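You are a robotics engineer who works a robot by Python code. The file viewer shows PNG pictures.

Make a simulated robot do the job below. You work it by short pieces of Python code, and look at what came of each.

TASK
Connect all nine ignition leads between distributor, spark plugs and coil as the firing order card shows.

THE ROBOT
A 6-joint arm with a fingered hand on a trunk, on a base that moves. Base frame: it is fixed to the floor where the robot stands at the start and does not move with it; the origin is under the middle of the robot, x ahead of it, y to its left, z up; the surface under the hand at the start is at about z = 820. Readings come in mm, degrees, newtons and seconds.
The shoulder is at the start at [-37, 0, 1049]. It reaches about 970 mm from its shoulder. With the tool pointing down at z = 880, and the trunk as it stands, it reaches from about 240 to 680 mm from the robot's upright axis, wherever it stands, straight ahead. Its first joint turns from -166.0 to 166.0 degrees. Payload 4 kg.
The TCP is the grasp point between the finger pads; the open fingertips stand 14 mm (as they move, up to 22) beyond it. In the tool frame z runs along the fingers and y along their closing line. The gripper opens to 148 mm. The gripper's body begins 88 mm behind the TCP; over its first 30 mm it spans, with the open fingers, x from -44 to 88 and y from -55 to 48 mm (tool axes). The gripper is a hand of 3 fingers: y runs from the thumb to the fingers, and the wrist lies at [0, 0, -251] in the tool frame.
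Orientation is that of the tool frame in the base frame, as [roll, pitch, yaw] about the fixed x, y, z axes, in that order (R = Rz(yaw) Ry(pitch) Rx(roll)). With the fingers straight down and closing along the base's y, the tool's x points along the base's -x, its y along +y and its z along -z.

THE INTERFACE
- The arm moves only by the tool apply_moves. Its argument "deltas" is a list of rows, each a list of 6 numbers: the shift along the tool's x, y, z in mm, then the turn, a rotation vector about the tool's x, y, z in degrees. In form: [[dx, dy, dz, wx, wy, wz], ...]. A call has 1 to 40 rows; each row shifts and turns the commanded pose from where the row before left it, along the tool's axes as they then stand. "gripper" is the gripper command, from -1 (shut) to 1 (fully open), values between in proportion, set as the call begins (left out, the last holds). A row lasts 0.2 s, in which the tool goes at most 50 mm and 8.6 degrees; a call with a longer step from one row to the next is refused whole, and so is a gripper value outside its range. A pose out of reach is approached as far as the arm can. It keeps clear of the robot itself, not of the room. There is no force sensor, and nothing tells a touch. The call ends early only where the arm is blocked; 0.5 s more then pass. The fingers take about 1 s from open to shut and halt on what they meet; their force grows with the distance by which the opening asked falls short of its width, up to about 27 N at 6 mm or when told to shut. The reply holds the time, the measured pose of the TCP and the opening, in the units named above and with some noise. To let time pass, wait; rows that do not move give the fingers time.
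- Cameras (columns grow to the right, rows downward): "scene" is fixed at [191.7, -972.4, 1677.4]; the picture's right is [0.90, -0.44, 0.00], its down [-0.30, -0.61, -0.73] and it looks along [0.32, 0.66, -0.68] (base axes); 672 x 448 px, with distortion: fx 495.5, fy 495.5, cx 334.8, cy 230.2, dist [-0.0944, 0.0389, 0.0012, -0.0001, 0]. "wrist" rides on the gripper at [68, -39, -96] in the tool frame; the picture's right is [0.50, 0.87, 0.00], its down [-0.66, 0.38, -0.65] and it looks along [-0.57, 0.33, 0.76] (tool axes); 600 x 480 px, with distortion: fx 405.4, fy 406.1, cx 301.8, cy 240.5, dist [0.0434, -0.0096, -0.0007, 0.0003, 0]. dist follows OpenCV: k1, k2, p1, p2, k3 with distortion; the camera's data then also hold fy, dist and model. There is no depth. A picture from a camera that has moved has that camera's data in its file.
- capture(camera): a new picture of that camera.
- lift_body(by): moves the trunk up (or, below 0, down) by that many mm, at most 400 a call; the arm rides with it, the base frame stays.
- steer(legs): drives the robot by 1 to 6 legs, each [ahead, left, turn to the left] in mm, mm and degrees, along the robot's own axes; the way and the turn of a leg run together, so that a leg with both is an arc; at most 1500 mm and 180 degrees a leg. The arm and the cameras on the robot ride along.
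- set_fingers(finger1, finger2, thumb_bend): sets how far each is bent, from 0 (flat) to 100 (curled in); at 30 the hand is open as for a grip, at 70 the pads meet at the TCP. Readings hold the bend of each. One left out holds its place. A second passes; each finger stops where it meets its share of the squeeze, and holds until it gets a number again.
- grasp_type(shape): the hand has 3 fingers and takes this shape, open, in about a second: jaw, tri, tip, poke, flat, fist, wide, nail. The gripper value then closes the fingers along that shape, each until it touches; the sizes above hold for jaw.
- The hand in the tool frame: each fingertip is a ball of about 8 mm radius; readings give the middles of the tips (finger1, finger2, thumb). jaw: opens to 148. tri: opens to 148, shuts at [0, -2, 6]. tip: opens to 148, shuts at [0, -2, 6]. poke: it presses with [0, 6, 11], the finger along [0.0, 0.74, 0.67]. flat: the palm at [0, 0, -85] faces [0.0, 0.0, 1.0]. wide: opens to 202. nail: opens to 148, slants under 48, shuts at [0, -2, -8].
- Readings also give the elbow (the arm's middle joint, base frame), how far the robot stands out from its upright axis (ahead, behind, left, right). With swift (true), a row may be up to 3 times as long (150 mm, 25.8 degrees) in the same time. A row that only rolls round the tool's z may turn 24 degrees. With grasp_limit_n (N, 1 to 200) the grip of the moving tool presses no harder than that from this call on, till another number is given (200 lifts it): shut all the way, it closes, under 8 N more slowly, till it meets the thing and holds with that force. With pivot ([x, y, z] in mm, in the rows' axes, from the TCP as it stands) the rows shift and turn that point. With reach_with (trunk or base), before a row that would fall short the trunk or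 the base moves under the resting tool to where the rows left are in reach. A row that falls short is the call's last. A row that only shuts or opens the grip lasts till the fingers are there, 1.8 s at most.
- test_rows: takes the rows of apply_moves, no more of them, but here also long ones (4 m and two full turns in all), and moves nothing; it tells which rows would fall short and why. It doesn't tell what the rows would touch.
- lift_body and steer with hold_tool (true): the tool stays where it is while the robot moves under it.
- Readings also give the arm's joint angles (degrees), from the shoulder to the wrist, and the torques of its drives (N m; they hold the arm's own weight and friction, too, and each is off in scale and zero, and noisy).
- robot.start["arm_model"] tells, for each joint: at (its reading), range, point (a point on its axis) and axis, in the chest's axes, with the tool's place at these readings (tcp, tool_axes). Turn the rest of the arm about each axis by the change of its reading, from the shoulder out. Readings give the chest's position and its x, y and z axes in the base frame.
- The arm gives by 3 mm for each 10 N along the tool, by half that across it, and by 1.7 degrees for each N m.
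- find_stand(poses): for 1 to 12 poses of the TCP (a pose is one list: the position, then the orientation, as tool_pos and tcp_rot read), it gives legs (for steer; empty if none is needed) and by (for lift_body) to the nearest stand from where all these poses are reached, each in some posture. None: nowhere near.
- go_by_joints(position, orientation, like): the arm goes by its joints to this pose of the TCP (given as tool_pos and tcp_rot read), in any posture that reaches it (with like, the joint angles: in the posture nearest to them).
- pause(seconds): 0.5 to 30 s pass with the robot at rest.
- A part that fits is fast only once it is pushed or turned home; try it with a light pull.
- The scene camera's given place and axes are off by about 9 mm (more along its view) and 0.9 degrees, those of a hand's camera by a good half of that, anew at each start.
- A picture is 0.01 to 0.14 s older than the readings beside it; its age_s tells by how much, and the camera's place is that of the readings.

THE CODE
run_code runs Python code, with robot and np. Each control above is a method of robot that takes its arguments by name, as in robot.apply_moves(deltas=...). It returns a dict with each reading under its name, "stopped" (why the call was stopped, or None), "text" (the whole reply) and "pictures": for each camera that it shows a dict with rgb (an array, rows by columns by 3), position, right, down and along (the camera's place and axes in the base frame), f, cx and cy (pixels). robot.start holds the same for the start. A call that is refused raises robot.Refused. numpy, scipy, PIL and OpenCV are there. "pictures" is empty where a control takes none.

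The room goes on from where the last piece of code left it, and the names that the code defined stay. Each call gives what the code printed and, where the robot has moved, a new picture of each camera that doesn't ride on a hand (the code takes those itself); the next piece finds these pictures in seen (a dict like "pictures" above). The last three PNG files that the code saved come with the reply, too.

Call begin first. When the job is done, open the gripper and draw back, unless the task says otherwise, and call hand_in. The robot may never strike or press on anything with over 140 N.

Request:
begin()

```text
The code runs in /workdir/runs/start0.
time: 0.0
tool_pos: [319.4, 132.9, 1131.9]
tcp_rot: [179.9, 0.0, 180.0]
finger_gap: 148.0
shape: jaw
bend: [30.0, 30.0, 30.0]
fingertips: [[70.7, 40.9, 5.4], [-71.2, 40.7, 5.6], [0.4, -82.3, 5.3]]
joint angles: [-24.7, -10.0, 0.0, 103.3, -4.4, 77.3, -64.7]
joint torques: [-0.26, -9.61, 0.67, -8.35, 0.04, 0.19, 0.02]
elbow: [4.9, -11.5, 1422.9]
trunk travel left (down, up): [-200.0, 117.0]
robot x, y, heading: [3.3, 2.1, -0.2]
stands out: [401.0, 309.0, 351.0, 260.0]
chest position: [-67.2, 0.2, 1053.5]
chest axes: [[0.9839, 0.0, -0.1789], [0.0, 1.0, 0.0], [0.1789, 0.0, 0.9839]]
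at 0 s; pictures: scene
```

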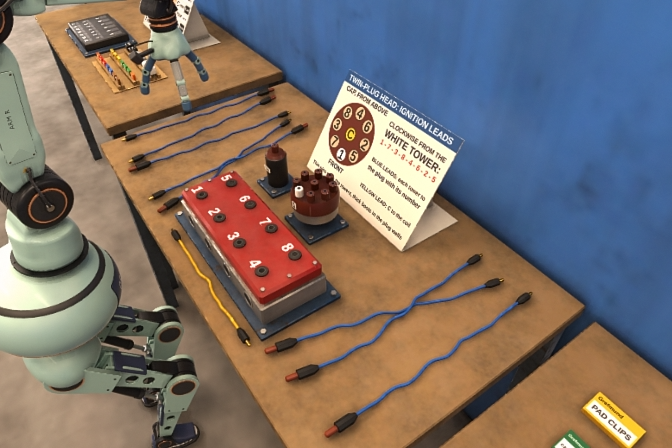

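```python
from PIL import Image
import cv2, json
print({k:v for k,v in robot.start.items() if k not in ('pictures','text')})
print(robot.start['text'])
r=robot.capture(camera='wrist')
print(r.keys(), r['text'])
p=r['pictures']['wrist']; print({k:v for k,v in p.items() if k!='rgb'})
Image.fromarray(p['rgb']).resize((1200,960),Image.LANCZOS).save('w.png')
s=robot.start['pictures']['scene']; print({k:v for k,v in s.items() if k!='rgb'})
Image.fromarray(s['rgb']).resize((672*3,448*3),Image.LANCZOS).save('s.png')
```

```text
{'stopped': None, 'time': 0.0, 'tool_pos': [319.4, 132.9, 1131.9], 'tcp_rot': [179.9, 0.0, 180.0], 'finger_gap': 148.0, 'shape': 'jaw', 'bend': [30.0, 30.0, 30.0], 'fingertips': [[70.7, 40.9, 5.4], [-71.2, 40.7, 5.6], [0.4, -82.3, 5.3]], 'joint angles': [-24.7, -10.0, 0.0, 103.3, -4.4, 77.3, -64.7], 'joint torques': [-0.26, -9.61, 0.67, -8.35, 0.04, 0.19, 0.02], 'elbow': [4.9, -11.5, 1422.9], 'trunk travel left (down, up)': [-200.0, 117.0], 'robot x, y, heading': [3.3, 2.1, -0.2], 'stands out': [401.0, 309.0, 351.0, 260.0], 'chest position': [-67.2, 0.2, 1053.5], 'chest axes': [[0.9839, 0.0, -0.1789], [0.0, 1.0, 0.0], [0.1789, 0.0, 0.9839]], 'arm_model': {'at': [-24.69, -10.02, 0.0, 103.34, -4.39, 77.33, -64.68], 'range': [[-164.0, 164.0], [-84.0, 118.0], [0.0, 0.0], [2.0, 147.0], [-164.0, 164.0], [-115.0, 115.0], [-172.0, 172.0]], 'point': [[30.0, 0.0, -167.5], [30.0, 0.0, 0.0], [12.3, -8.2, 110.6], [4.8, -11.6, 375.3], [107.2, 35.5, 406.9], [320.3, 133.5, 393.3], [332.8, 133.5, 324.4]], 'axis': [[0.0, 0.0, -1.0], [-0.4178, 0.9085, 0.0], [0.0, 0.0, 0.0], [-0.4178, 0.9085, 0.0], [0.907, 0.4171, -0.0579], [-0.4206, 0.904, -0.0765], [0.1791, 0.0001, -0.9838]], 'slides': [False, False, False, False, False, False, False], 'tcp': [365.2, 133.5, 146.6], 'tool_axes':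 [[-0.9838, 0.0001, -0.1791], [0.0001, 1.0, 0.0001], [0.1791, 0.0001, -0.9838]]}}
time: 0.0
tool_pos: [319.4, 132.9, 1131.9]
tcp_rot: [179.9, 0.0, 180.0]
finger_gap: 148.0
shape: jaw
bend: [30.0, 30.0, 30.0]
fingertips: [[70.7, 40.9, 5.4], [-71.2, 40.7, 5.6], [0.4, -82.3, 5.3]]
joint angles: [-24.7, -10.0, 0.0, 103.3, -4.4, 77.3, -64.7]
joint torques: [-0.26, -9.61, 0.67, -8.35, 0.04, 0.19, 0.02]
elbow: [4.9, -11.5, 1422.9]
trunk travel left (down, up): [-200.0, 117.0]
robot x, y, heading: [3.3, 2.1, -0.2]
stands out: [401.0, 309.0, 351.0, 260.0]
chest position: [-67.2, 0.2, 1053.5]
chest axes: [[0.9839, 0.0, -0.1789], [0.0, 1.0, 0.0], [0.1789, 0.0, 0.9839]]
dict_keys(['stopped', 'text', 'taken', 'pictures']) taken
{'position': array([ 251.3,   93.9, 1228.8]), 'right': array([-4.985e-01,  8.669e-01, -3.000e-04]), 'down': array([0.6564, 0.3777, 0.6531]), 'along': array([ 0.5663,  0.3254, -0.7573]), 'f': 405.4, 'cx': 301.8, 'cy': 240.5, 'fy': 406.1, 'dist': array([ 0.0434, -0.0096, -0.0007,  0.0003,  0.    ]), 'model': 'radial', 'age_s': 0.022}
{'position': array([ 191.7, -972.4, 1677.4]), 'right': array([ 0.8989, -0.4381,  0.    ]), 'down': array([-0.2973, -0.6102, -0.7344]), 'along': array([ 0.3217,  0.6601, -0.6788]), 'f': 495.5, 'cx': 334.8, 'cy': 230.2, 'fy': 495.5, 'dist': array([-0.0944,  0.0389,  0.0012, -0.0001,  0.    ]), 'model': 'radial', 'age_s': 0.093}
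at 0 s; pictures: w.png
```

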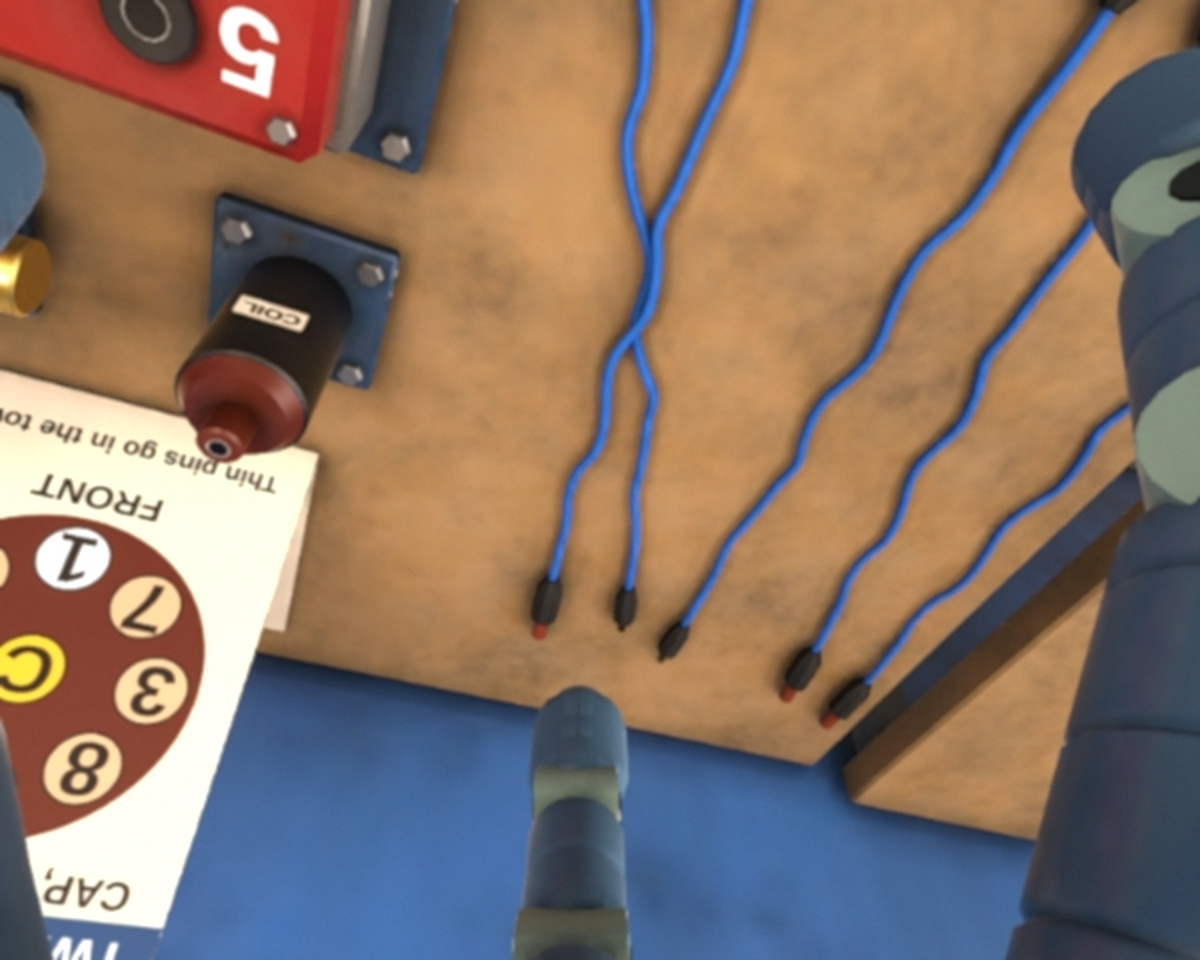

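View /workdir/runs/start0/s.png

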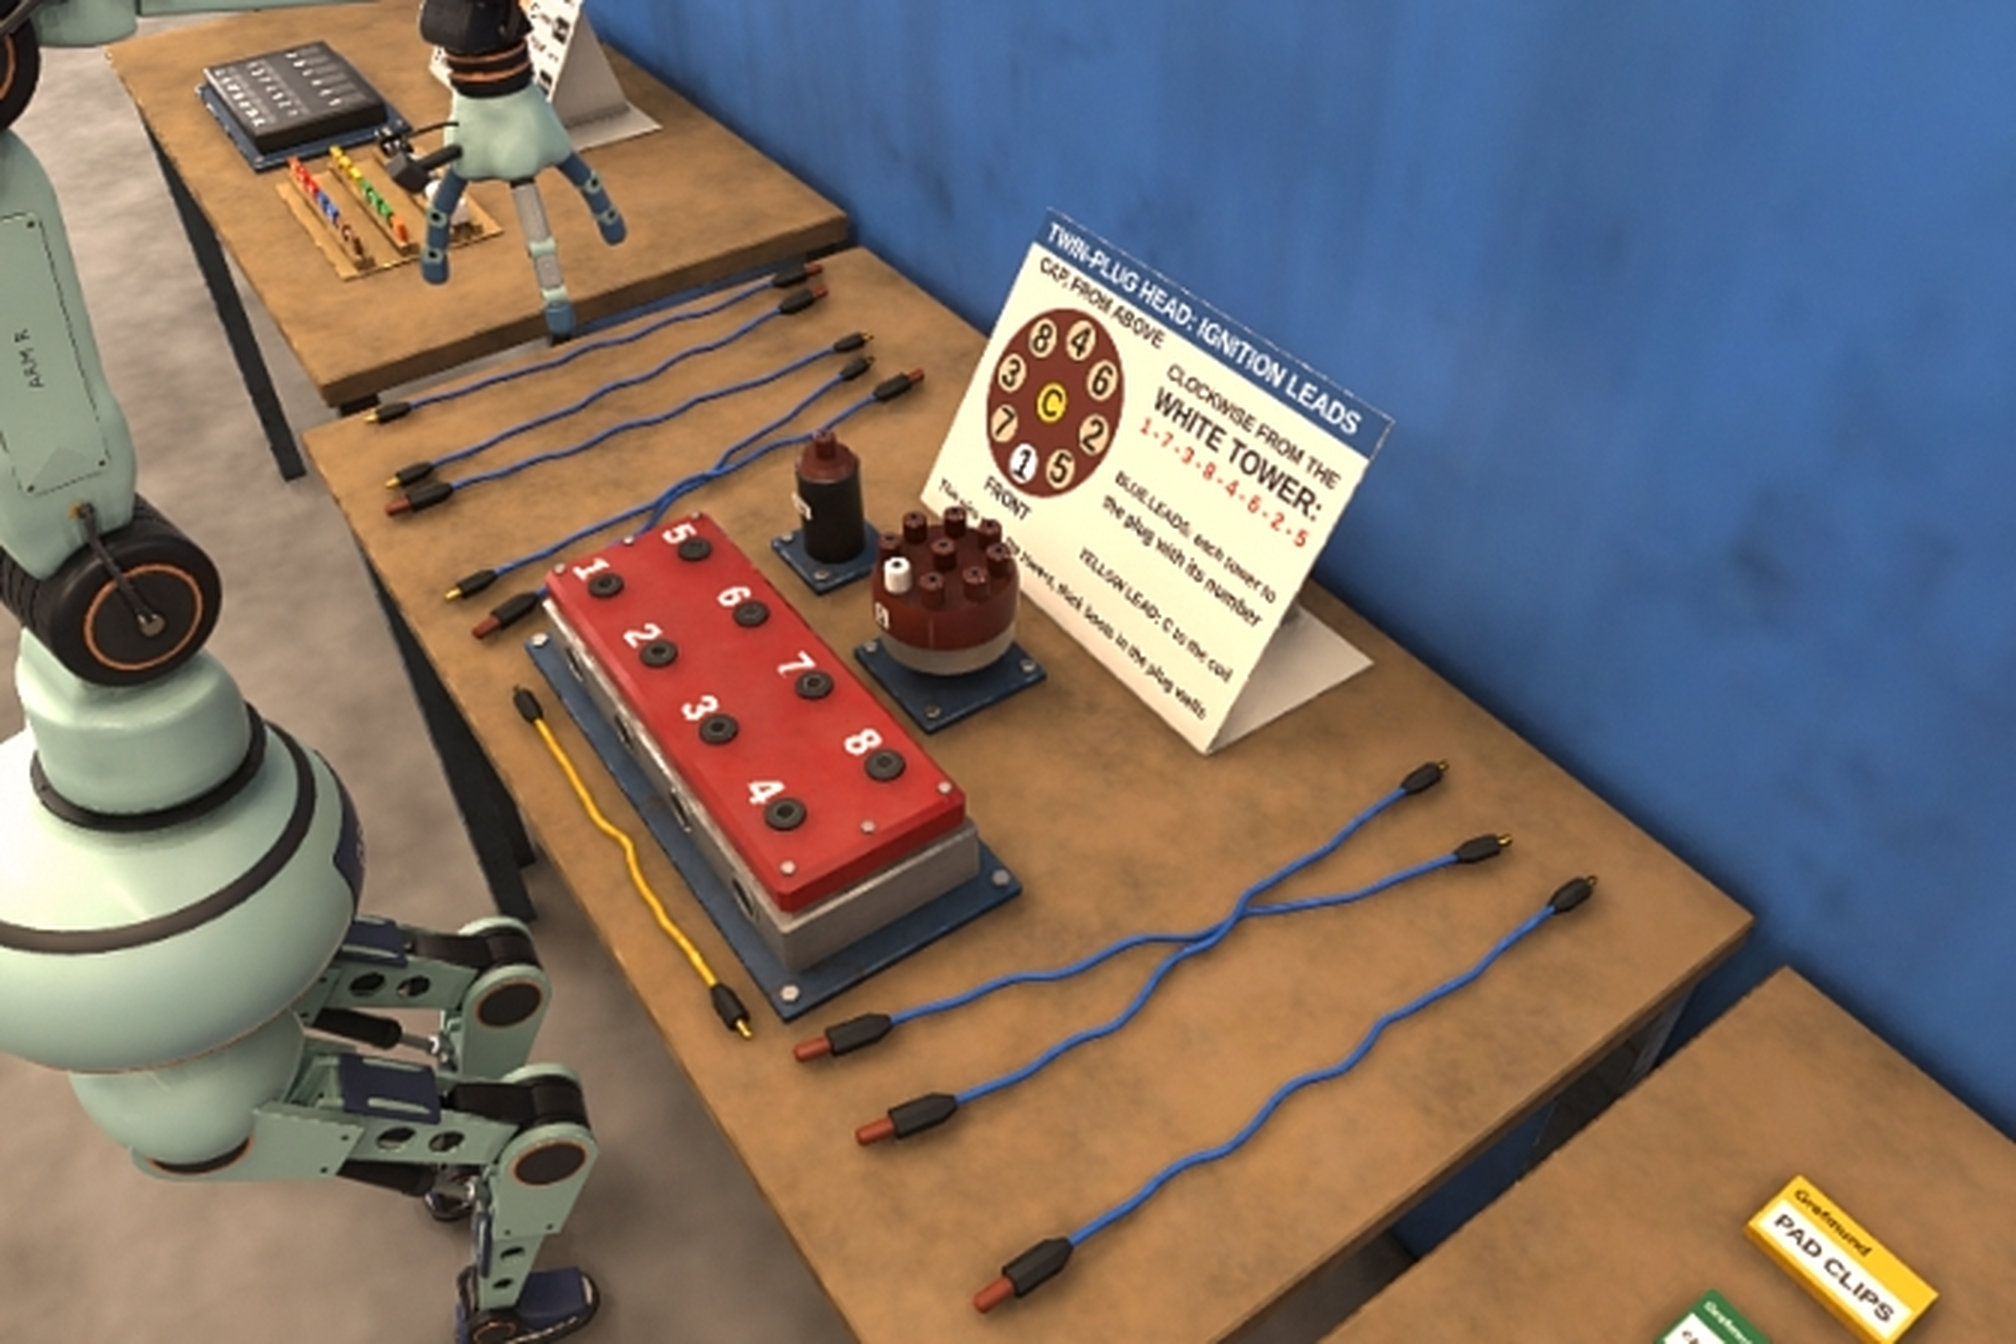

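```python
lib = r'''
import numpy as np, cv2, time, pickle
from PIL import Image, ImageDraw
from scipy.spatial.transform import Rotation as Rot
np.set_printoptions(precision=2, suppress=True, linewidth=160)
def Kof(p): return np.array([[p['f'],0,p['cx']],[0,p.get('fy',p['f']),p['cy']],[0,0,1.]])
def Rof(p):
    M=np.array([p['right'],p['down'],p['along']],float).T
    u,s,v=np.linalg.svd(M); return u@v
def ray(p,uv):
    n=cv2.undistortPointsIter(np.array([[uv]],float),Kof(p),np.array(p['dist'],float),None,None,(3,50,1e-9))[0,0]
    d=Rof(p)@np.array([n[0],n[1],1.]); return np.array(p['position'],float), d/np.linalg.norm(d)
def onz(p,uv,z):
    o,d=ray(p,uv); return o+d*(z-o[2])/d[2]
def proj(p,X):
    X=np.atleast_2d(np.array(X,float)); c=(X-p['position'])@Rof(p)
    uv,_=cv2.projectPoints(c,np.zeros(3),np.zeros(3),Kof(p),np.array(p['dist'],float))
    uv=uv[:,0]; return uv[0] if len(uv)==1 else uv
def tri(obs):
    A=np.zeros((3,3));b=np.zeros(3);rs=[]
    for p,uv in obs:
        o,d=ray(p,uv);M=np.eye(3)-np.outer(d,d);A+=M;b+=M@o;rs.append((o,M))
    X=np.linalg.solve(A,b); return X,[round(float(np.linalg.norm(M@(X-o))),2) for o,M in rs]
def Rm(rpy): return Rot.from_euler('xyz',rpy,degrees=True).as_matrix()
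def rpy(R): return Rot.from_matrix(R).as_euler('xyz',degrees=True)
def unit(v): v=np.array(v,float); return v/np.linalg.norm(v)
def RV(v): return Rot.from_rotvec(np.array(v,float),degrees=True).as_matrix()
def Rz(a): return RV([0,0,a])
def crop(p,box,s,name=None,grid=True,marks=None):
    im=p['rgb'] if isinstance(p,dict) else p
    x0,y0,x1,y1=[int(v) for v in box]
    I=Image.fromarray(im).crop((x0,y0,x1,y1)).resize((int((x1-x0)*s),int((y1-y0)*s)),Image.BICUBIC)
    d=ImageDraw.Draw(I)
    if grid:
        st=10 if s>=5 else (20 if s>=3 else 50)
        for x in range((x0//st+1)*st,x1,st):
            X=(x-x0+.5)*s; d.line([X,0,X,8],fill=(255,255,0)); d.text((X-8,9),str(x),fill=(255,255,0))
        for y in range((y0//st+1)*st,y1,st):
            Y=(y-y0+.5)*s; d.line([0,Y,8,Y],fill=(255,255,0)); d.text((10,Y-5),str(y),fill=(255,255,0))
    if marks is not None:
        for m in marks:
            X=(m[0]-x0+.5)*s;Y=(m[1]-y0+.5)*s;c=m[2] if len(m)>2 else (0,255,0)
            d.line([X-5,Y,X+5,Y],fill=c);d.line([X,Y-5,X,Y+5],fill=c)
    if name: I.save(name)
    return I
'''
open('lib.py','w').write(lib); exec(lib)
S0=robot.start['pictures']['scene']; W0=p
for n,uv,z in [('tblFL',(303,435),820),('tblBL',(862,248),820),('tblBR',(1752,918),820),('tblF',(858,1340),820),
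 ('y1',(527,703),828),('y2',(730,1005),828),('b1',(860,1033),828),('b2',(922,1115),828),('b3',(1035,1268),828),
 ('p1',(1422,778),828),('p2',(1478,850),828),('p3',(1572,895),828),
 ('L1',(390,412),828),('L2',(412,473),828),('L3',(430,495),828),('L4',(475,583),828),('L5',(517,609),828),
 ('F1',(790,276),828),('F2',(797,301),828),('F3',(848,343),828),('F4',(853,370),828),('F5',(892,388),828),
 ('cardBL',(920,497),820),('cardBR',(1208,752),820),('w1',(604,584),890),('w4',(785,812),890),('w5',(693,548),890),('w8',(884,762),890),('C',(943,548),930),('coil',(825,436),930)]:
    print(n,onz(S0,(uv[0]/3-.33,uv[1]/3-.33),z))
print(tri([(S0,(825/3-.33,436/3-.33)),(W0,(217/2-.25,445/2-.25))]))
print(tri([(S0,(693/3-.33,548/3-.33)),(W0,(147/2-.25,15/2-.25))]))
print(tri([(S0,(892/3-.33,388/3-.33)),(W0,(547/2-.25,602/2-.25))]))
```

```text
tblFL [ 97.61 558.29 820.  ]
tblBL [798.69 689.89 820.  ]
tblBR [ 989.51 -605.1   820.  ]
tblF [ 276.43 -602.13  820.  ]
y1 [225.71  17.77 828.  ]
y2 [ 284.29 -349.17  828.  ]
b1 [ 356.64 -409.29  828.  ]
b2 [ 369.03 -485.42  828.  ]
b3 [ 387.69 -610.76  828.  ]
p1 [ 848.65 -383.06  828.  ]
p2 [ 840.18 -463.68  828.  ]
p3 [ 875.3  -530.55  828.  ]
L1 [190.93 547.08 828.  ]
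L2 [193.75 415.34 828.  ]
L3 [203.92 366.76 828.  ]
L4 [217.63 202.46 828.  ]
L5 [245.07 146.72 828.  ]
F1 [685.78 643.29 828.  ]
F2 [671.55 578.73 828.  ]
F3 [689.43 457.85 828.  ]
F4 [672.53 399.48 828.  ]
F5 [696.59 345.05 828.  ]
cardBL [646.57 154.4  820.  ]
cardBR [ 714.83 -276.13  820.  ]
w1 [316.27  65.23 890.  ]
w4 [ 366.57 -251.84  890.  ]
w5 [400.04  80.12 890.  ]
w8 [ 450.09 -236.39  890.  ]
C [576.26 -65.35 930.  ]
coil [548.56 136.65 930.  ]
(array([518.02,  62.09, 971.84]), [10.27, 10.27])
(array([378.15,   1.89, 945.52]), [7.03, 7.03])
(array([666.36, 284.03, 854.62]), [13.74, 13.74])
at 0 s; pictures: none, as the robot has not moved
```

```python
lib2 = r'''
ST={}
def upd(r):
    if 'tool_pos' in r:
        ST['r']=r; ST['p']=np.array(r['tool_pos'],float); ST['R']=Rm(r['tcp_rot'])
    if r.get('stopped'): print('STOPPED:',r['stopped'])
    return r
def show(r=None):
    r=r or ST['r']; print('t',r['time'],'pos',r['tool_pos'],'rot',r['tcp_rot'],'gap',r['finger_gap'],'bend',r['bend'],'\n  tips',r['fingertips'],'\n  q',r['joint angles'],'base',r['robot x, y, heading'],'trunk',r['trunk travel left (down, up)'])
def rows_to(p0,R0,p1,R1,step=40,astep=7.5,nmin=1):
    p0=np.array(p0,float);p1=np.array(p1,float)
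    w=Rot.from_matrix(R0.T@R1).as_rotvec(degrees=True)
    n=int(max(nmin,np.ceil(np.linalg.norm(p1-p0)/step-1e-9),np.ceil(np.linalg.norm(w)/astep-1e-9)))
    rows=[];R=R0.copy()
    for i in range(n):
        rows.append([float(v) for v in list(R.T@((p1-p0)/n))+list(w/n)]); R=R@RV(w/n)
    return rows
def grab(cam='wrist'):
    p=robot.capture(camera=cam)['pictures'][cam]
    p['tp']=ST['p'].copy();p['tR']=ST['R'].copy();p['tips']=np.array(ST['r']['fingertips']);p['q']=ST['r']['joint angles']
    return p
'''
open('lib2.py','w').write(lib2); exec(lib2)
upd(robot.start)
for sh in ['jaw','tri','tip','nail']:
    r=upd(robot.grasp_type(shape=sh)); print(sh)
    for g in [0.0,-0.4,-0.6,-0.8,-1]:
        r=upd(robot.apply_moves(deltas=[[0]*6]*2,gripper=g)); print(g,r['finger_gap'],r['bend'],r['fingertips'],r['tool_pos'])
        if g==-0.6:
            w=grab(); Image.fromarray(w['rgb']).save(f'h_{sh}.png')
print(r['text'], r['pictures'].keys())
I=Image.new('RGB',(1200,960))
for i,sh in enumerate(['jaw','tri','tip','nail']): I.paste(Image.open(f'h_{sh}.png'),((i%2)*600,(i//2)*480))
I.save('w.png')
```

```text
jaw
0.0 72.8 [50.0, 50.0, 50.0] [[38.0, 21.9, 6.3], [-37.1, 21.8, 5.7], [-0.6, -45.0, 5.8]] [319.4, 132.9, 1131.9]
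-0.4 44.0 [59.0, 59.0, 58.0] [[24.7, 13.6, 5.9], [-24.9, 14.0, 6.6], [0.3, -30.5, 5.9]] [319.4, 132.9, 1131.9]
-0.6 27.6 [62.0, 62.0, 63.0] [[19.3, 10.7, 6.0], [-18.4, 11.0, 5.8], [0.3, -22.6, 6.3]] [319.4, 132.9, 1131.9]
-0.8 13.7 [70.0, 70.0, 67.0] [[9.3, 5.6, 2.8], [-9.1, 5.1, 3.2], [0.1, -12.2, 3.7]] [319.4, 132.9, 1131.9]
-1 0.1 [71.0, 71.0, 70.0] [[5.3, 3.4, 5.7], [-5.1, 3.2, 6.4], [0.1, -6.1, 4.7]] [319.4, 132.9, 1131.9]
tri
0.0 72.4 [51.0, 51.0, 50.0] [[38.3, 21.5, 5.4], [-38.2, 21.9, 6.1], [-0.1, -44.9, 5.9]] [319.4, 132.9, 1131.9]
-0.4 41.8 [58.0, 58.0, 59.0] [[25.0, 14.7, 6.0], [-24.3, 15.1, 6.3], [0.4, -30.1, 5.6]] [319.4, 132.9, 1131.9]
-0.6 28.6 [63.0, 63.0, 62.0] [[19.1, 10.7, 6.2], [-18.9, 11.6, 6.1], [-0.3, -22.3, 7.0]] [319.4, 132.9, 1131.9]
-0.8 14.5 [69.0, 69.0, 66.0] [[10.5, 5.2, 3.9], [-10.6, 4.9, 3.5], [0.3, -13.5, 4.9]] [319.4, 132.9, 1131.9]
-1 0.1 [70.0, 71.0, 70.0] [[5.1, 4.4, 5.6], [-5.1, 3.5, 5.8], [-0.4, -4.7, 6.1]] [319.4, 132.9, 1131.9]
tip
0.0 73.1 [50.0, 50.0, 50.0] [[39.1, 22.7, 6.1], [-37.9, 22.4, 6.2], [-0.4, -44.2, 5.3]] [319.4, 132.9, 1131.9]
-0.4 42.2 [59.0, 58.0, 59.0] [[25.3, 15.0, 5.8], [-26.0, 15.0, 6.5], [-0.2, -28.8, 5.9]] [319.4, 132.9, 1131.9]
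-0.6 28.5 [63.0, 63.0, 63.0] [[17.4, 11.4, 4.9], [-19.1, 10.3, 6.4], [-0.6, -21.5, 6.7]] [319.4, 132.9, 1131.9]
-0.8 12.8 [70.0, 70.0, 67.0] [[7.8, 4.3, 3.2], [-7.8, 4.3, 2.8], [0.2, -10.6, 4.2]] [319.4, 132.9, 1131.9]
-1 0.1 [70.0, 70.0, 70.0] [[5.2, 3.6, 5.8], [-5.5, 4.0, 7.3], [0.4, -4.9, 5.7]] [319.4, 132.9, 1131.9]
nail
0.0 73.5 [50.0, 50.0, 50.0] [[38.8, 21.3, 5.8], [-38.3, 21.3, 5.5], [0.0, -45.0, 5.7]] [319.4, 132.9, 1131.9]
-0.4 42.5 [63.0, 63.0, 51.0] [[26.1, 14.8, -8.4], [-24.7, 15.1, -8.1], [-0.3, -30.1, -8.1]] [319.4, 132.9, 1131.9]
-0.6 27.1 [68.0, 68.0, 55.0] [[19.2, 11.0, -8.1], [-18.1, 11.3, -9.1], [-0.2, -22.8, -8.8]] [319.4, 132.9, 1131.9]
-0.8 12.6 [75.0, 75.0, 61.0] [[8.2, 3.6, -12.0], [-8.1, 3.3, -12.1], [-0.5, -10.5, -10.5]] [319.4, 132.9, 1131.9]
-1 0.0 [75.0, 75.0, 84.0] [[5.4, 3.1, -8.2], [-5.5, 2.7, -8.1], [0.5, -6.3, -9.0]] [319.4, 132.9, 1131.9]
time: 32.4
tool_pos: [319.4, 132.9, 1131.9]
tcp_rot: [179.9, 0.0, 180.0]
finger_gap: 0.0
shape: nail
bend: [75.0, 75.0, 84.0]
fingertips: [[5.4, 3.1, -8.2], [-5.5, 2.7, -8.1], [0.5, -6.3, -9.0]]
joint angles: [-24.7, -10.0, 0.0, 103.3, -4.4, 77.3, -64.7]
joint torques: [-0.09, -9.59, 0.12, -8.27, 0.07, 0.19, -0.01]
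elbow: [4.9, -11.5, 1422.9]
joints allow a turn about the tool's z of: [230.0, -100.0]
trunk travel left (down, up): [-200.0, 117.0]
robot x, y, heading: [3.3, 2.1, -0.2]
stands out: [376.0, 309.0, 351.0, 260.0]
chest position: [-67.2, 0.2, 1053.5]
chest axes: [[0.9839, 0.0, -0.1789], [0.0, 1.0, 0.0], [0.1789, 0.0, 0.9839]] dict_keys([])
at 32 s; pictures: scene, h_tip.png, h_nail.png, w.png
```

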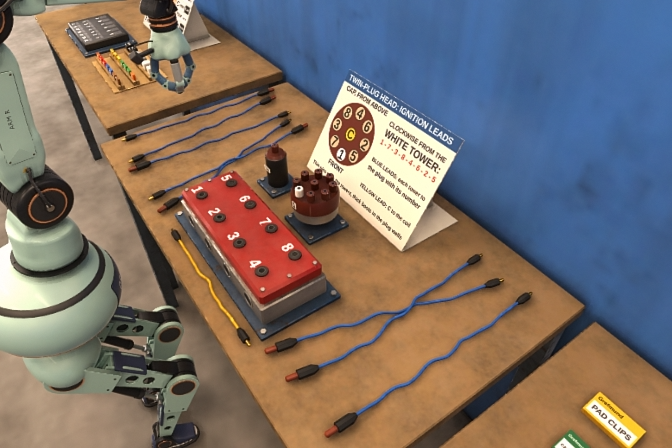

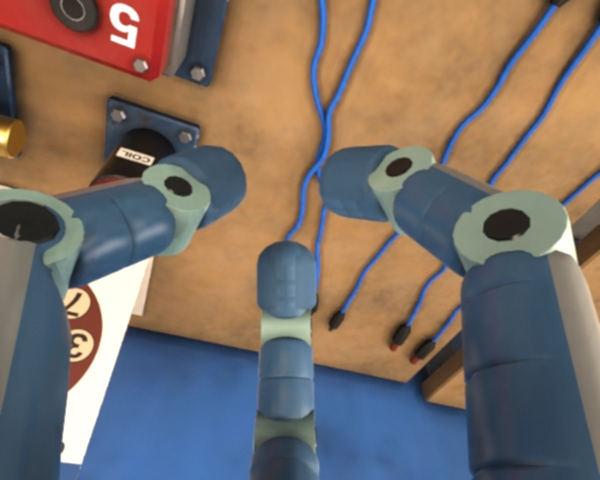

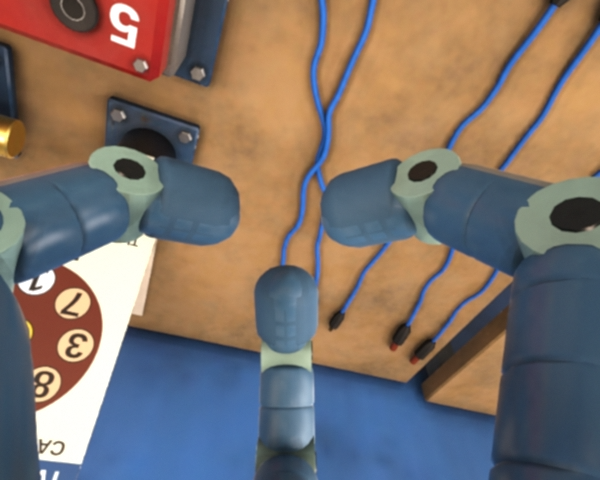

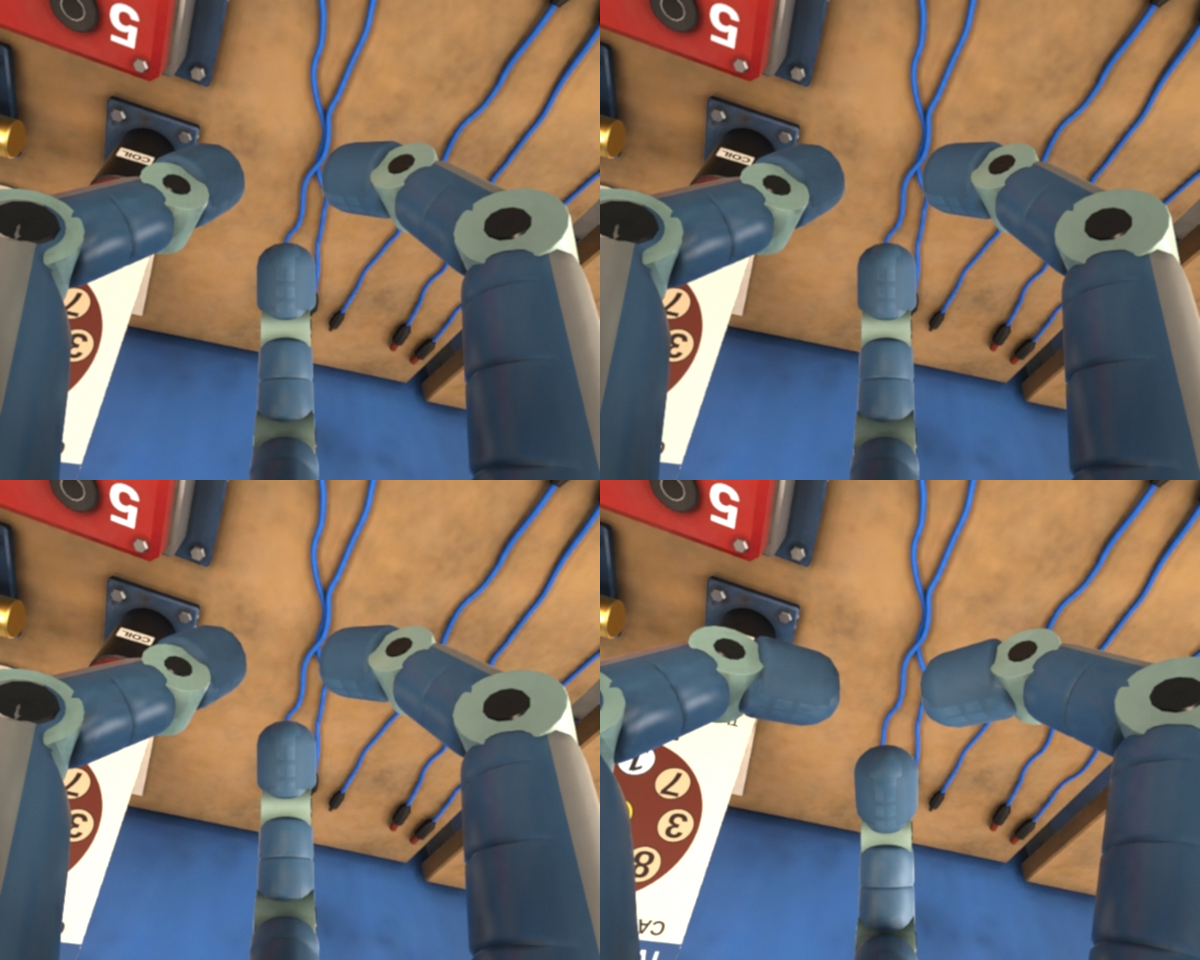

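```python
lib3 = r'''
CAM_P=np.array([68.,-39.,-96.])
_R0=Rm(robot.start['tcp_rot'])
CAM_R=_R0.T@Rof(W0); CAM_P=_R0.T@(W0['position']-np.array(robot.start['tool_pos']))
def test(p,R,p0=None,R0=None):
    p0=ST['p'] if p0 is None else p0; R0=ST['R'] if R0 is None else R0
    rows=rows_to(p0,R0,p,R,step=60,astep=12)
    return robot.test_rows(deltas=rows)
def goto(p=None,R=None,g=None,step=40,astep=7.5,fix=True,tol=0.5,quiet=True,**kw):
    p=ST['p'].copy() if p is None else np.array(p,float); R=ST['R'].copy() if R is None else R
    rows=rows_to(ST['p'],ST['R'],p,R,step,astep)
    if g is not None: kw['gripper']=g
    for i in range(0,len(rows),40):
        r=upd(robot.apply_moves(deltas=rows[i:i+40],**kw))
        if r['stopped']: break
    e=np.linalg.norm(ST['p']-p); a=np.degrees(Rot.from_matrix(ST['R'].T@R).magnitude())
    if fix and not r['stopped'] and (e>tol or a>0.3) and e<6 and a<3:
        r=upd(robot.apply_moves(deltas=rows_to(ST['p'],ST['R'],p,R)))
        e=np.linalg.norm(ST['p']-p); a=np.degrees(Rot.from_matrix(ST['R'].T@R).magnitude())
    if e>1.5 or a>1 or not quiet: print('goto err',ST['p']-p,round(a,2))
    return r
def look_pose(target,dist,az,tilt,roll=0):
    # camera looks at target; view direction tilted from straight down by tilt toward azimuth az. roll=0: picture-down points to az
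    h=np.array([np.cos(np.radians(az)),np.sin(np.radians(az)),0]);t=np.radians(tilt)
    al=h*np.sin(t)+np.array([0,0,-1])*np.cos(t); dn=h*np.cos(t)+np.array([0,0,1])*np.sin(t)
    Rc=np.array([np.cross(dn,al),dn,al]).T@Rz(roll)
    R=Rc@CAM_R.T; c=np.array(target,float)-al*dist
    return c-R@CAM_P,R
'''
open('lib3.py','w').write(lib3); exec(lib3)
print(CAM_P,CAM_R)
upd(robot.grasp_type(shape='jaw'))
for tg,d,az,t in [((380,-100,920),300,10,30),((380,-100,920),300,10,10),((380,-100,920),300,-40,30),((550,-100,960),260,10,30),((550,-100,960),260,-30,30),((550,-100,960),260,60,30)]:
    p_,R_=look_pose(tg,d,az,t); print(p_,rpy(R_)); print(test(p_,R_))
```

```text
[ 68.1  -38.83 -96.97] [[ 0.5  -0.66 -0.57]
 [ 0.87  0.38  0.32]
 [ 0.   -0.65  0.76]]
[ 290.38 -115.91 1069.94] [-174.7    -9.34  159.66]
{'stopped': None, 'text': 'every row is in reach\nfingertips at the last pose, as now bent (base frame): [[240.0, -59.0, 1070.0], [361.0, -103.0, 1049.0], [263.0, -188.0, 1071.0]]', 'every row is in reach': '', 'fingertips at the last pose, as now bent (base frame)': [[240.0, -59.0, 1070.0], [361.0, -103.0, 1049.0], [263.0, -188.0, 1071.0]], 'pictures': {}}
[ 346.29 -106.06 1092.03] [-163.58  -26.34  156.2 ]
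{'stopped': None, 'text': 'every row is in reach\nfingertips at the last pose, as now bent (base frame): [[298.0, -48.0, 1106.0], [405.0, -96.0, 1048.0], [321.0, -178.0, 1106.0]]', 'every row is in reach': '', 'fingertips at the last pose, as now bent (base frame)': [[298.0, -48.0, 1106.0], [405.0, -96.0, 1048.0], [321.0, -178.0, 1106.0]], 'pictures': {}}
[ 310.2   -41.58 1069.94] [-174.7    -9.34  109.66]
{'stopped': None, 'text': 'every row is in reach\nfingertips at the last pose, as now bent (base frame): [[321.0, 33.0, 1070.0], [364.0, -88.0, 1049.0], [237.0, -67.0, 1070.0]]', 'every row is in reach': '', 'fingertips at the last pose, as now bent (base frame)': [[321.0, 33.0, 1070.0], [364.0, -88.0, 1049.0], [237.0, -67.0, 1070.0]], 'pictures': {}}
[ 480.08 -112.44 1075.3 ] [-174.7    -9.34  159.66]
{'stopped': None, 'text': 'every row is in reach\nfingertips at the last pose, as now bent (base frame): [[430.0, -55.0, 1076.0], [550.0, -100.0, 1055.0], [452.0, -185.0, 1076.0]]', 'every row is in reach': '', 'fingertips at the last pose, as now bent (base frame)': [[430.0, -55.0, 1076.0], [550.0, -100.0, 1055.0], [452.0, -185.0, 1076.0]], 'pictures': {}}
[ 488.44  -64.58 1075.3 ] [-174.7    -9.34  119.66]
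{'stopped': None, 'text': 'every row is in reach\nfingertips at the last pose, as now bent (base frame): [[486.0, 11.0, 1076.0], [550.0, -100.0, 1055.0], [420.0, -102.0, 1076.0]]', 'every row is in reach': '', 'fingertips at the last pose, as now bent (base frame)': [[486.0, 11.0, 1076.0], [550.0, -100.0, 1055.0], [420.0, -102.0, 1076.0]], 'pictures': {}}
[ 514.58 -161.56 1075.3 ] [-174.7    -9.34 -150.34]
{'stopped': None, 'text': 'every row is in reach\nfingertips at the last pose, as now bent (base frame): [[439.0, -162.0, 1076.0], [550.0, -99.0, 1055.0], [552.0, -228.0, 1076.0]]', 'every row is in reach': '', 'fingertips at the last pose, as now bent (base frame)': [[439.0, -162.0, 1076.0], [550.0, -99.0, 1055.0], [552.0, -228.0, 1076.0]], 'pictures': {}}
at 33 s; pictures: scene
```

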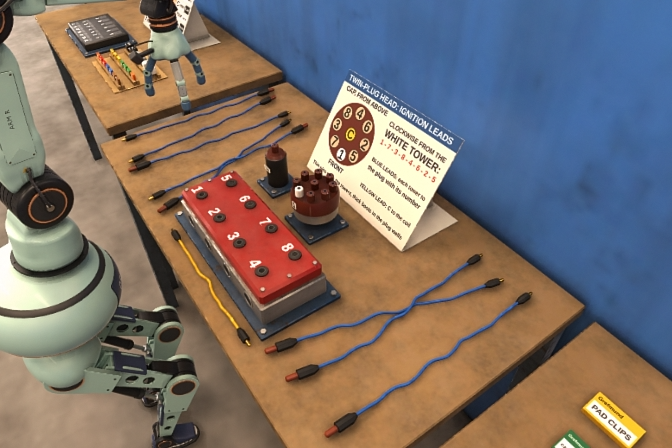

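```python
PIC={'W0':W0}
W0['tp']=np.array(robot.start['tool_pos']);W0['tR']=Rm(robot.start['tcp_rot'])
def sheet(names,fn='w.png',s=1.0,cols=2):
    ims=[Image.fromarray((PIC[n] if isinstance(n,str) else n)['rgb']) for n in names]
    w,h=int(max(i.size[0] for i in ims)*s),int(max(i.size[1] for i in ims)*s)
    I=Image.new('RGB',(w*min(cols,len(ims)),h*((len(ims)+cols-1)//cols)))
    for k,i in enumerate(ims): I.paste(i.resize((int(i.size[0]*s),int(i.size[1]*s)),Image.BICUBIC),((k%cols)*w,(k//cols)*h))
    I.save(fn)
for n,(tg,d,az,t) in {'A1':((400,-100,920),340,10,10),'A2':((400,-130,920),340,-50,25),'A3':((560,-100,960),280,-30,25),'A4':((560,-100,960),280,60,25)}.items():
    goto(*look_pose(tg,d,az,t)); show(); PIC[n]=grab()
sheet(['A1','A2','A3','A4'],s=1.5)
```

```text
goto err [ 2.25 -0.84  0.67] 0.11
t 35.9 pos [361.7, -108.1, 1132.1] rot [-163.5, -26.3, 156.1] gap 147.1 bend [30.0, 30.0, 31.0] 
  tips [[70.9, 41.0, 5.7], [-71.1, 39.4, 6.2], [0.5, -82.1, 5.9]] 
  q [10.5, 13.3, 0.0, 77.7, -9.0, 107.7, -81.4] base [3.3, 2.1, -0.2] trunk [-200.0, 117.0]
t 38.4 pos [339.6, -58.9, 1113.5] rot [-172.0, -13.6, 99.2] gap 147.1 bend [30.0, 30.0, 31.0] 
  tips [[70.9, 41.0, 5.7], [-71.1, 39.4, 6.2], [0.5, -82.1, 5.9]] 
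  q [17.2, -1.5, 0.0, 97.5, 11.5, 87.7, -29.2] base [3.3, 2.1, -0.2] trunk [-200.0, 117.0]
goto err [-1.25  1.32 -0.08] 0.51
t 40.5 pos [498.8, -64.2, 1099.1] rot [-172.6, -13.5, 119.3] gap 147.1 bend [30.0, 30.0, 31.0] 
  tips [[70.9, 41.0, 5.7], [-71.1, 39.4, 6.2], [0.5, -82.1, 5.9]] 
  q [10.5, 26.6, 0.0, 56.9, 7.4, 100.6, -40.3] base [3.3, 2.1, -0.2] trunk [-200.0, 117.0]
t 43.7 pos [524.7, -159.4, 1099.6] rot [-171.7, -13.7, -151.3] gap 147.1 bend [30.0, 30.0, 31.0] 
  tips [[70.9, 41.0, 5.7], [-71.1, 39.4, 6.2], [0.5, -82.1, 5.9]] 
  q [10.4, 27.4, 0.0, 55.8, -13.2, 92.1, -129.9] base [3.3, 2.1, -0.2] trunk [-200.0, 117.0]
at 44 s; pictures: scene, w.png
```

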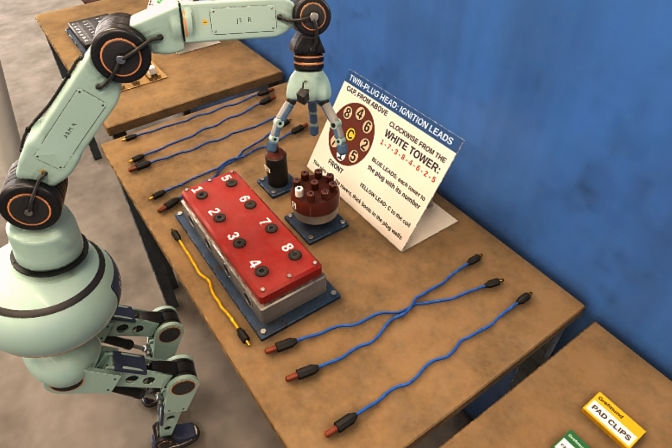

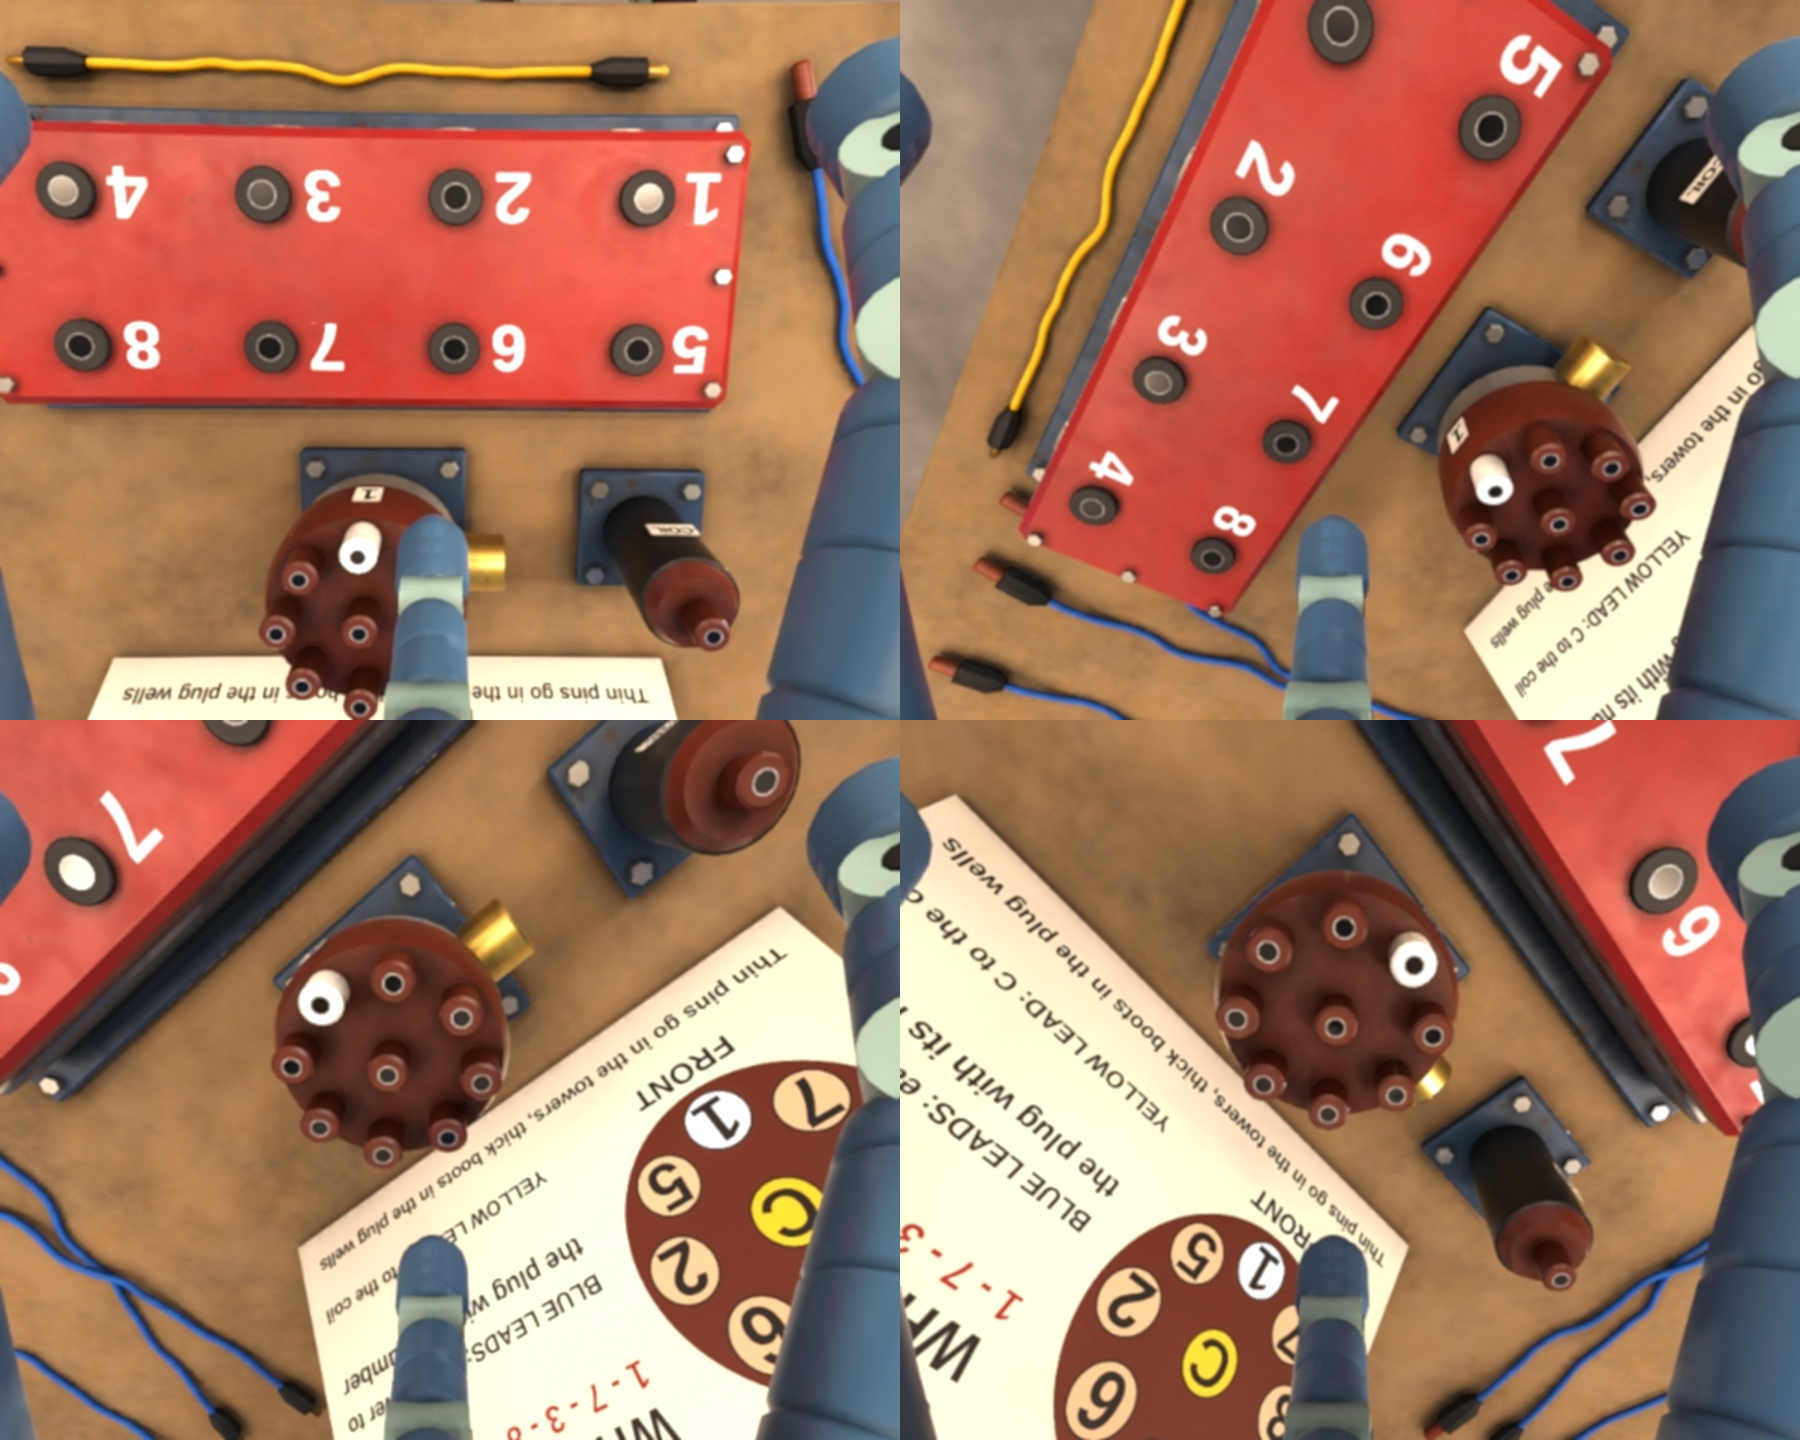

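```python
man={'A1':((0,0),dict(w4=(63,189),w3=(262,194),w2=(456,197),w1=(648,198),w8=(80,346),w7=(270,347),w6=(454,349),w5=(637,350),t1=(358,557),t5=(298,580),t2=(275,634),t6=(302,687),t4=(360,707),tC=(359,634),coil=(714,637))),
'A2':((900,0),dict(w1=(1340,27),w5=(1490,128),w2=(1238,227),w6=(1376,304),w3=(1158,381),w7=(1286,443),w4=(1092,508),w8=(1212,558),t1=(1495,491),t7=(1549,460),t3=(1611,468),t8=(1639,508),t4=(1620,555),t6=(1567,581),t2=(1511,575),t5=(1480,539),tC=(1558,524))),
'A3':((0,720),dict(w7=(77,872),t1=(320,1004),t7=(393,983),t3=(461,1017),t8=(481,1083),t4=(447,1138),t6=(382,1155),t2=(319,1127),t5=(290,1067),tC=(387,1075),coil=(765,781))),
'A4':((900,720),dict(w6=(1665,880),t1=(1414,964),t7=(1433,1036),t3=(1396,1095),t8=(1327,1114),t4=(1263,1084),t6=(1236,1018),t2=(1267,951),t5=(1344,927),tC=(1335,1027),coil=(1561,1280)))}
OBS={}
for n,(o,d) in man.items():
    for k,uv in d.items(): OBS.setdefault(k,{})[n]=((uv[0]-o[0]+.5)/1.5-.5,(uv[1]-o[1]+.5)/1.5-.5)
P={}
for k in sorted(OBS):
    P[k],e=tri([(PIC[n],uv) for n,uv in OBS[k].items()]); print(k,P[k],e)
def snap(n=None,wait=0.5):
    upd(robot.pause(seconds=wait)); p=grab()
    if n: PIC[n]=p
    return p
for n,(tg,d,az,t) in {'B1':((470,-60,930),290,110,25),'B2':((420,-60,930),290,-100,30),'B3':((400,-40,930),280,-170,35),'B4':((520,-30,930),290,10,35)}.items():
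    p_,R_=look_pose(tg,d,az,t); print(n,p_,rpy(R_),test(p_,R_)['text'])
```

```text
coil [520.76  66.86 946.42] [2.32, 5.24, 4.78]
t1 [ 507.42 -133.43  947.74] [1.87, 1.47, 4.94, 5.1]
t2 [ 559.82 -171.11  947.41] [1.81, 1.81, 4.75, 5.5]
t3 [544.7  -80.9  946.57] [0.94, 4.5, 5.38]
t4 [ 597.4  -118.89  946.61] [1.19, 1.53, 4.21, 5.33]
t5 [ 525.59 -163.14  948.35] [1.84, 2.01, 4.76, 5.43]
t6 [ 589.29 -152.65  947.18] [1.41, 1.97, 4.43, 5.27]
t7 [515.15 -99.15 946.85] [1.18, 4.46, 5.57]
t8 [579.18 -88.95 945.78] [1.33, 4.3, 5.55]
tC [ 552.35 -126.3   947.37] [1.48, 1.76, 4.52, 5.36]
w1 [292.7  -11.54 902.38] [1.05, 1.05]
w2 [ 310.3  -116.62  905.83] [1.44, 1.44]
w3 [ 327.46 -222.52  903.64] [1.59, 1.59]
w4 [ 344.81 -327.41  905.75] [1.42, 1.42]
w5 [377.5    2.99 899.82] [0.57, 0.57]
w6 [ 393.48 -100.47  912.02] [2.3, 2.37, 3.12]
w7 [ 405.77 -199.84  923.92] [3.61, 2.7, 1.83]
w8 [ 429.43 -313.42  904.99] [1.77, 1.77]
B1 [ 495.2  -128.92 1078.24] [-172.1   -13.64 -100.86] every row is in reach
fingertips at the last pose, as now bent (base frame): [[444.0, -191.0, 1083.0], [470.0, -56.0, 1050.0], [577.0, -142.0, 1083.0]]
B2 [ 434.83   24.74 1071.28] [-174.7    -9.34   49.66] every row is in reach
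fingertips at the last pose, as now bent (base frame): [[512.0, 54.0, 1073.0], [421.0, -52.0, 1050.0], [372.0, 78.0, 1073.0]]
B3 [ 490.85  -23.87 1055.06] [-177.23   -5.01  -20.03] would fall short: row 5, 6, 7, 8, 9, 10, 11 (row 5: joint 6 at its end (1 is at the shoulder); short by 8.0 mm and 10.0 degrees; another posture of the arm reaches the last pose; with reach_with the robot looks for a place from which the rows are in reach)
fingertips at the last pose, as now bent (base frame): [[545.0, -86.0, 1053.0], [412.0, -37.0, 1041.0], [520.0, 54.0, 1053.0]]
B4 [ 423.5   -47.13 1063.25] [-177.23   -5.01  159.97] every row is in reach
fingertips at the last pose, as now bent (base frame): [[371.0, 16.0, 1061.0], [504.0, -33.0, 1049.0], [396.0, -124.0, 1060.0]]
at 44 s; pictures: scene
```

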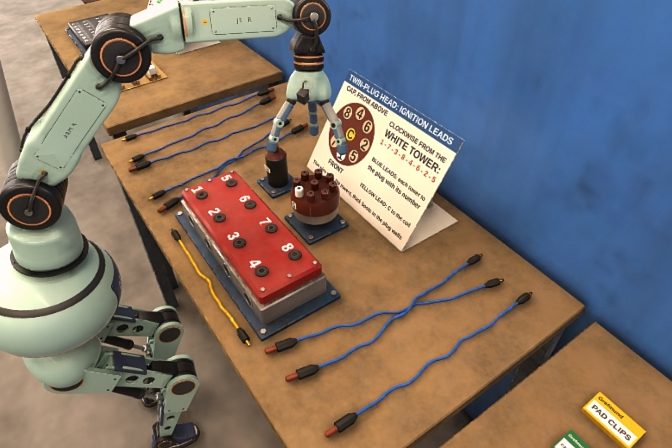

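```python
for n,(tg,d,az,t) in {'B1':((470,-60,930),290,90,25),'B4':((520,-30,930),290,10,35),'B5':((470,-200,930),290,20,20),'B2':((440,-130,930),290,-100,30),'B3':((440,-120,930),290,-150,30),'B6':((600,-120,950),270,-10,15)}.items():
    p_,R_=look_pose(tg,d,az,t); 
    tx=test(p_,R_)['text']
    if not tx.startswith('every'): print(n,tx); continue
    if n=='B6': p_[0]-=30
    goto(p_,R_); show(); snap(n)
sheet([n for n in ['B1','B4','B5','B2','B3','B6'] if n in PIC],s=1,cols=3)
```

```text
t 45.7 pos [469.7, -133.5, 1077.9] rot [-171.8, -13.2, -121.0] gap 147.1 bend [30.0, 30.0, 31.0] 
  tips [[70.9, 41.0, 5.7], [-71.1, 39.4, 6.2], [0.5, -82.1, 5.9]] 
  q [8.5, 10.6, 0.0, 86.3, -14.5, 70.9, -153.7] base [3.3, 2.1, -0.2] trunk [-200.0, 117.0]
goto err [0.4  0.63 1.55] 0.43
t 49.6 pos [423.9, -46.5, 1064.8] rot [-177.6, -5.2, 159.9] gap 147.1 bend [30.0, 30.0, 31.0] 
  tips [[70.9, 41.0, 5.7], [-71.1, 39.4, 6.2], [0.5, -82.1, 5.9]] 
  q [5.8, 7.4, 0.0, 91.9, -0.1, 76.1, -75.9] base [3.3, 2.1, -0.2] trunk [-200.0, 117.0]
t 52.1 pos [413.9, -219.8, 1083.7] rot [-169.2, -17.6, 168.3] gap 147.1 bend [30.0, 30.0, 31.0] 
  tips [[70.9, 41.0, 5.7], [-71.1, 39.4, 6.2], [0.5, -82.1, 5.9]] 
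  q [21.6, 20.4, 0.0, 71.9, -10.0, 93.4, -101.1] base [3.3, 2.1, -0.2] trunk [-200.0, 117.0]
t 57.1 pos [454.4, -45.8, 1071.2] rot [-174.6, -9.1, 49.8] gap 147.1 bend [30.0, 30.0, 31.0] 
  tips [[70.9, 41.0, 5.7], [-71.1, 39.4, 6.2], [0.5, -82.1, 5.9]] 
  q [12.1, 8.1, 0.0, 90.7, 13.4, 72.1, 23.6] base [3.3, 2.1, -0.2] trunk [-200.0, 117.0]
goto err [-0.64 -1.51 -1.18] 0.07
t 60.0 pos [513.8, -78.4, 1070.1] rot [-174.7, -9.3, -0.4] gap 147.1 bend [30.0, 30.0, 31.0] 
  tips [[70.9, 41.0, 5.7], [-71.1, 39.4, 6.2], [0.5, -82.1, 5.9]] 
  q [12.5, 12.5, 0.0, 84.1, 10.2, 65.7, 74.2] base [3.3, 2.1, -0.2] trunk [-200.0, 117.0]
B6 would fall short: row 9, 10, 11, 12 (row 9: joint 5 at its end (1 is at the shoulder); short by 8.0 mm and 13.0 degrees; the last pose is in reach with the trunk moved by 100.0 mm; with reach_with the robot looks for a place from which the rows are in reach)
fingertips at the last pose, as now bent (base frame): [[533.0, -36.0, 1103.0], [630.0, -126.0, 1050.0], [509.0, -176.0, 1103.0]]
at 61 s; pictures: scene, w.png
```

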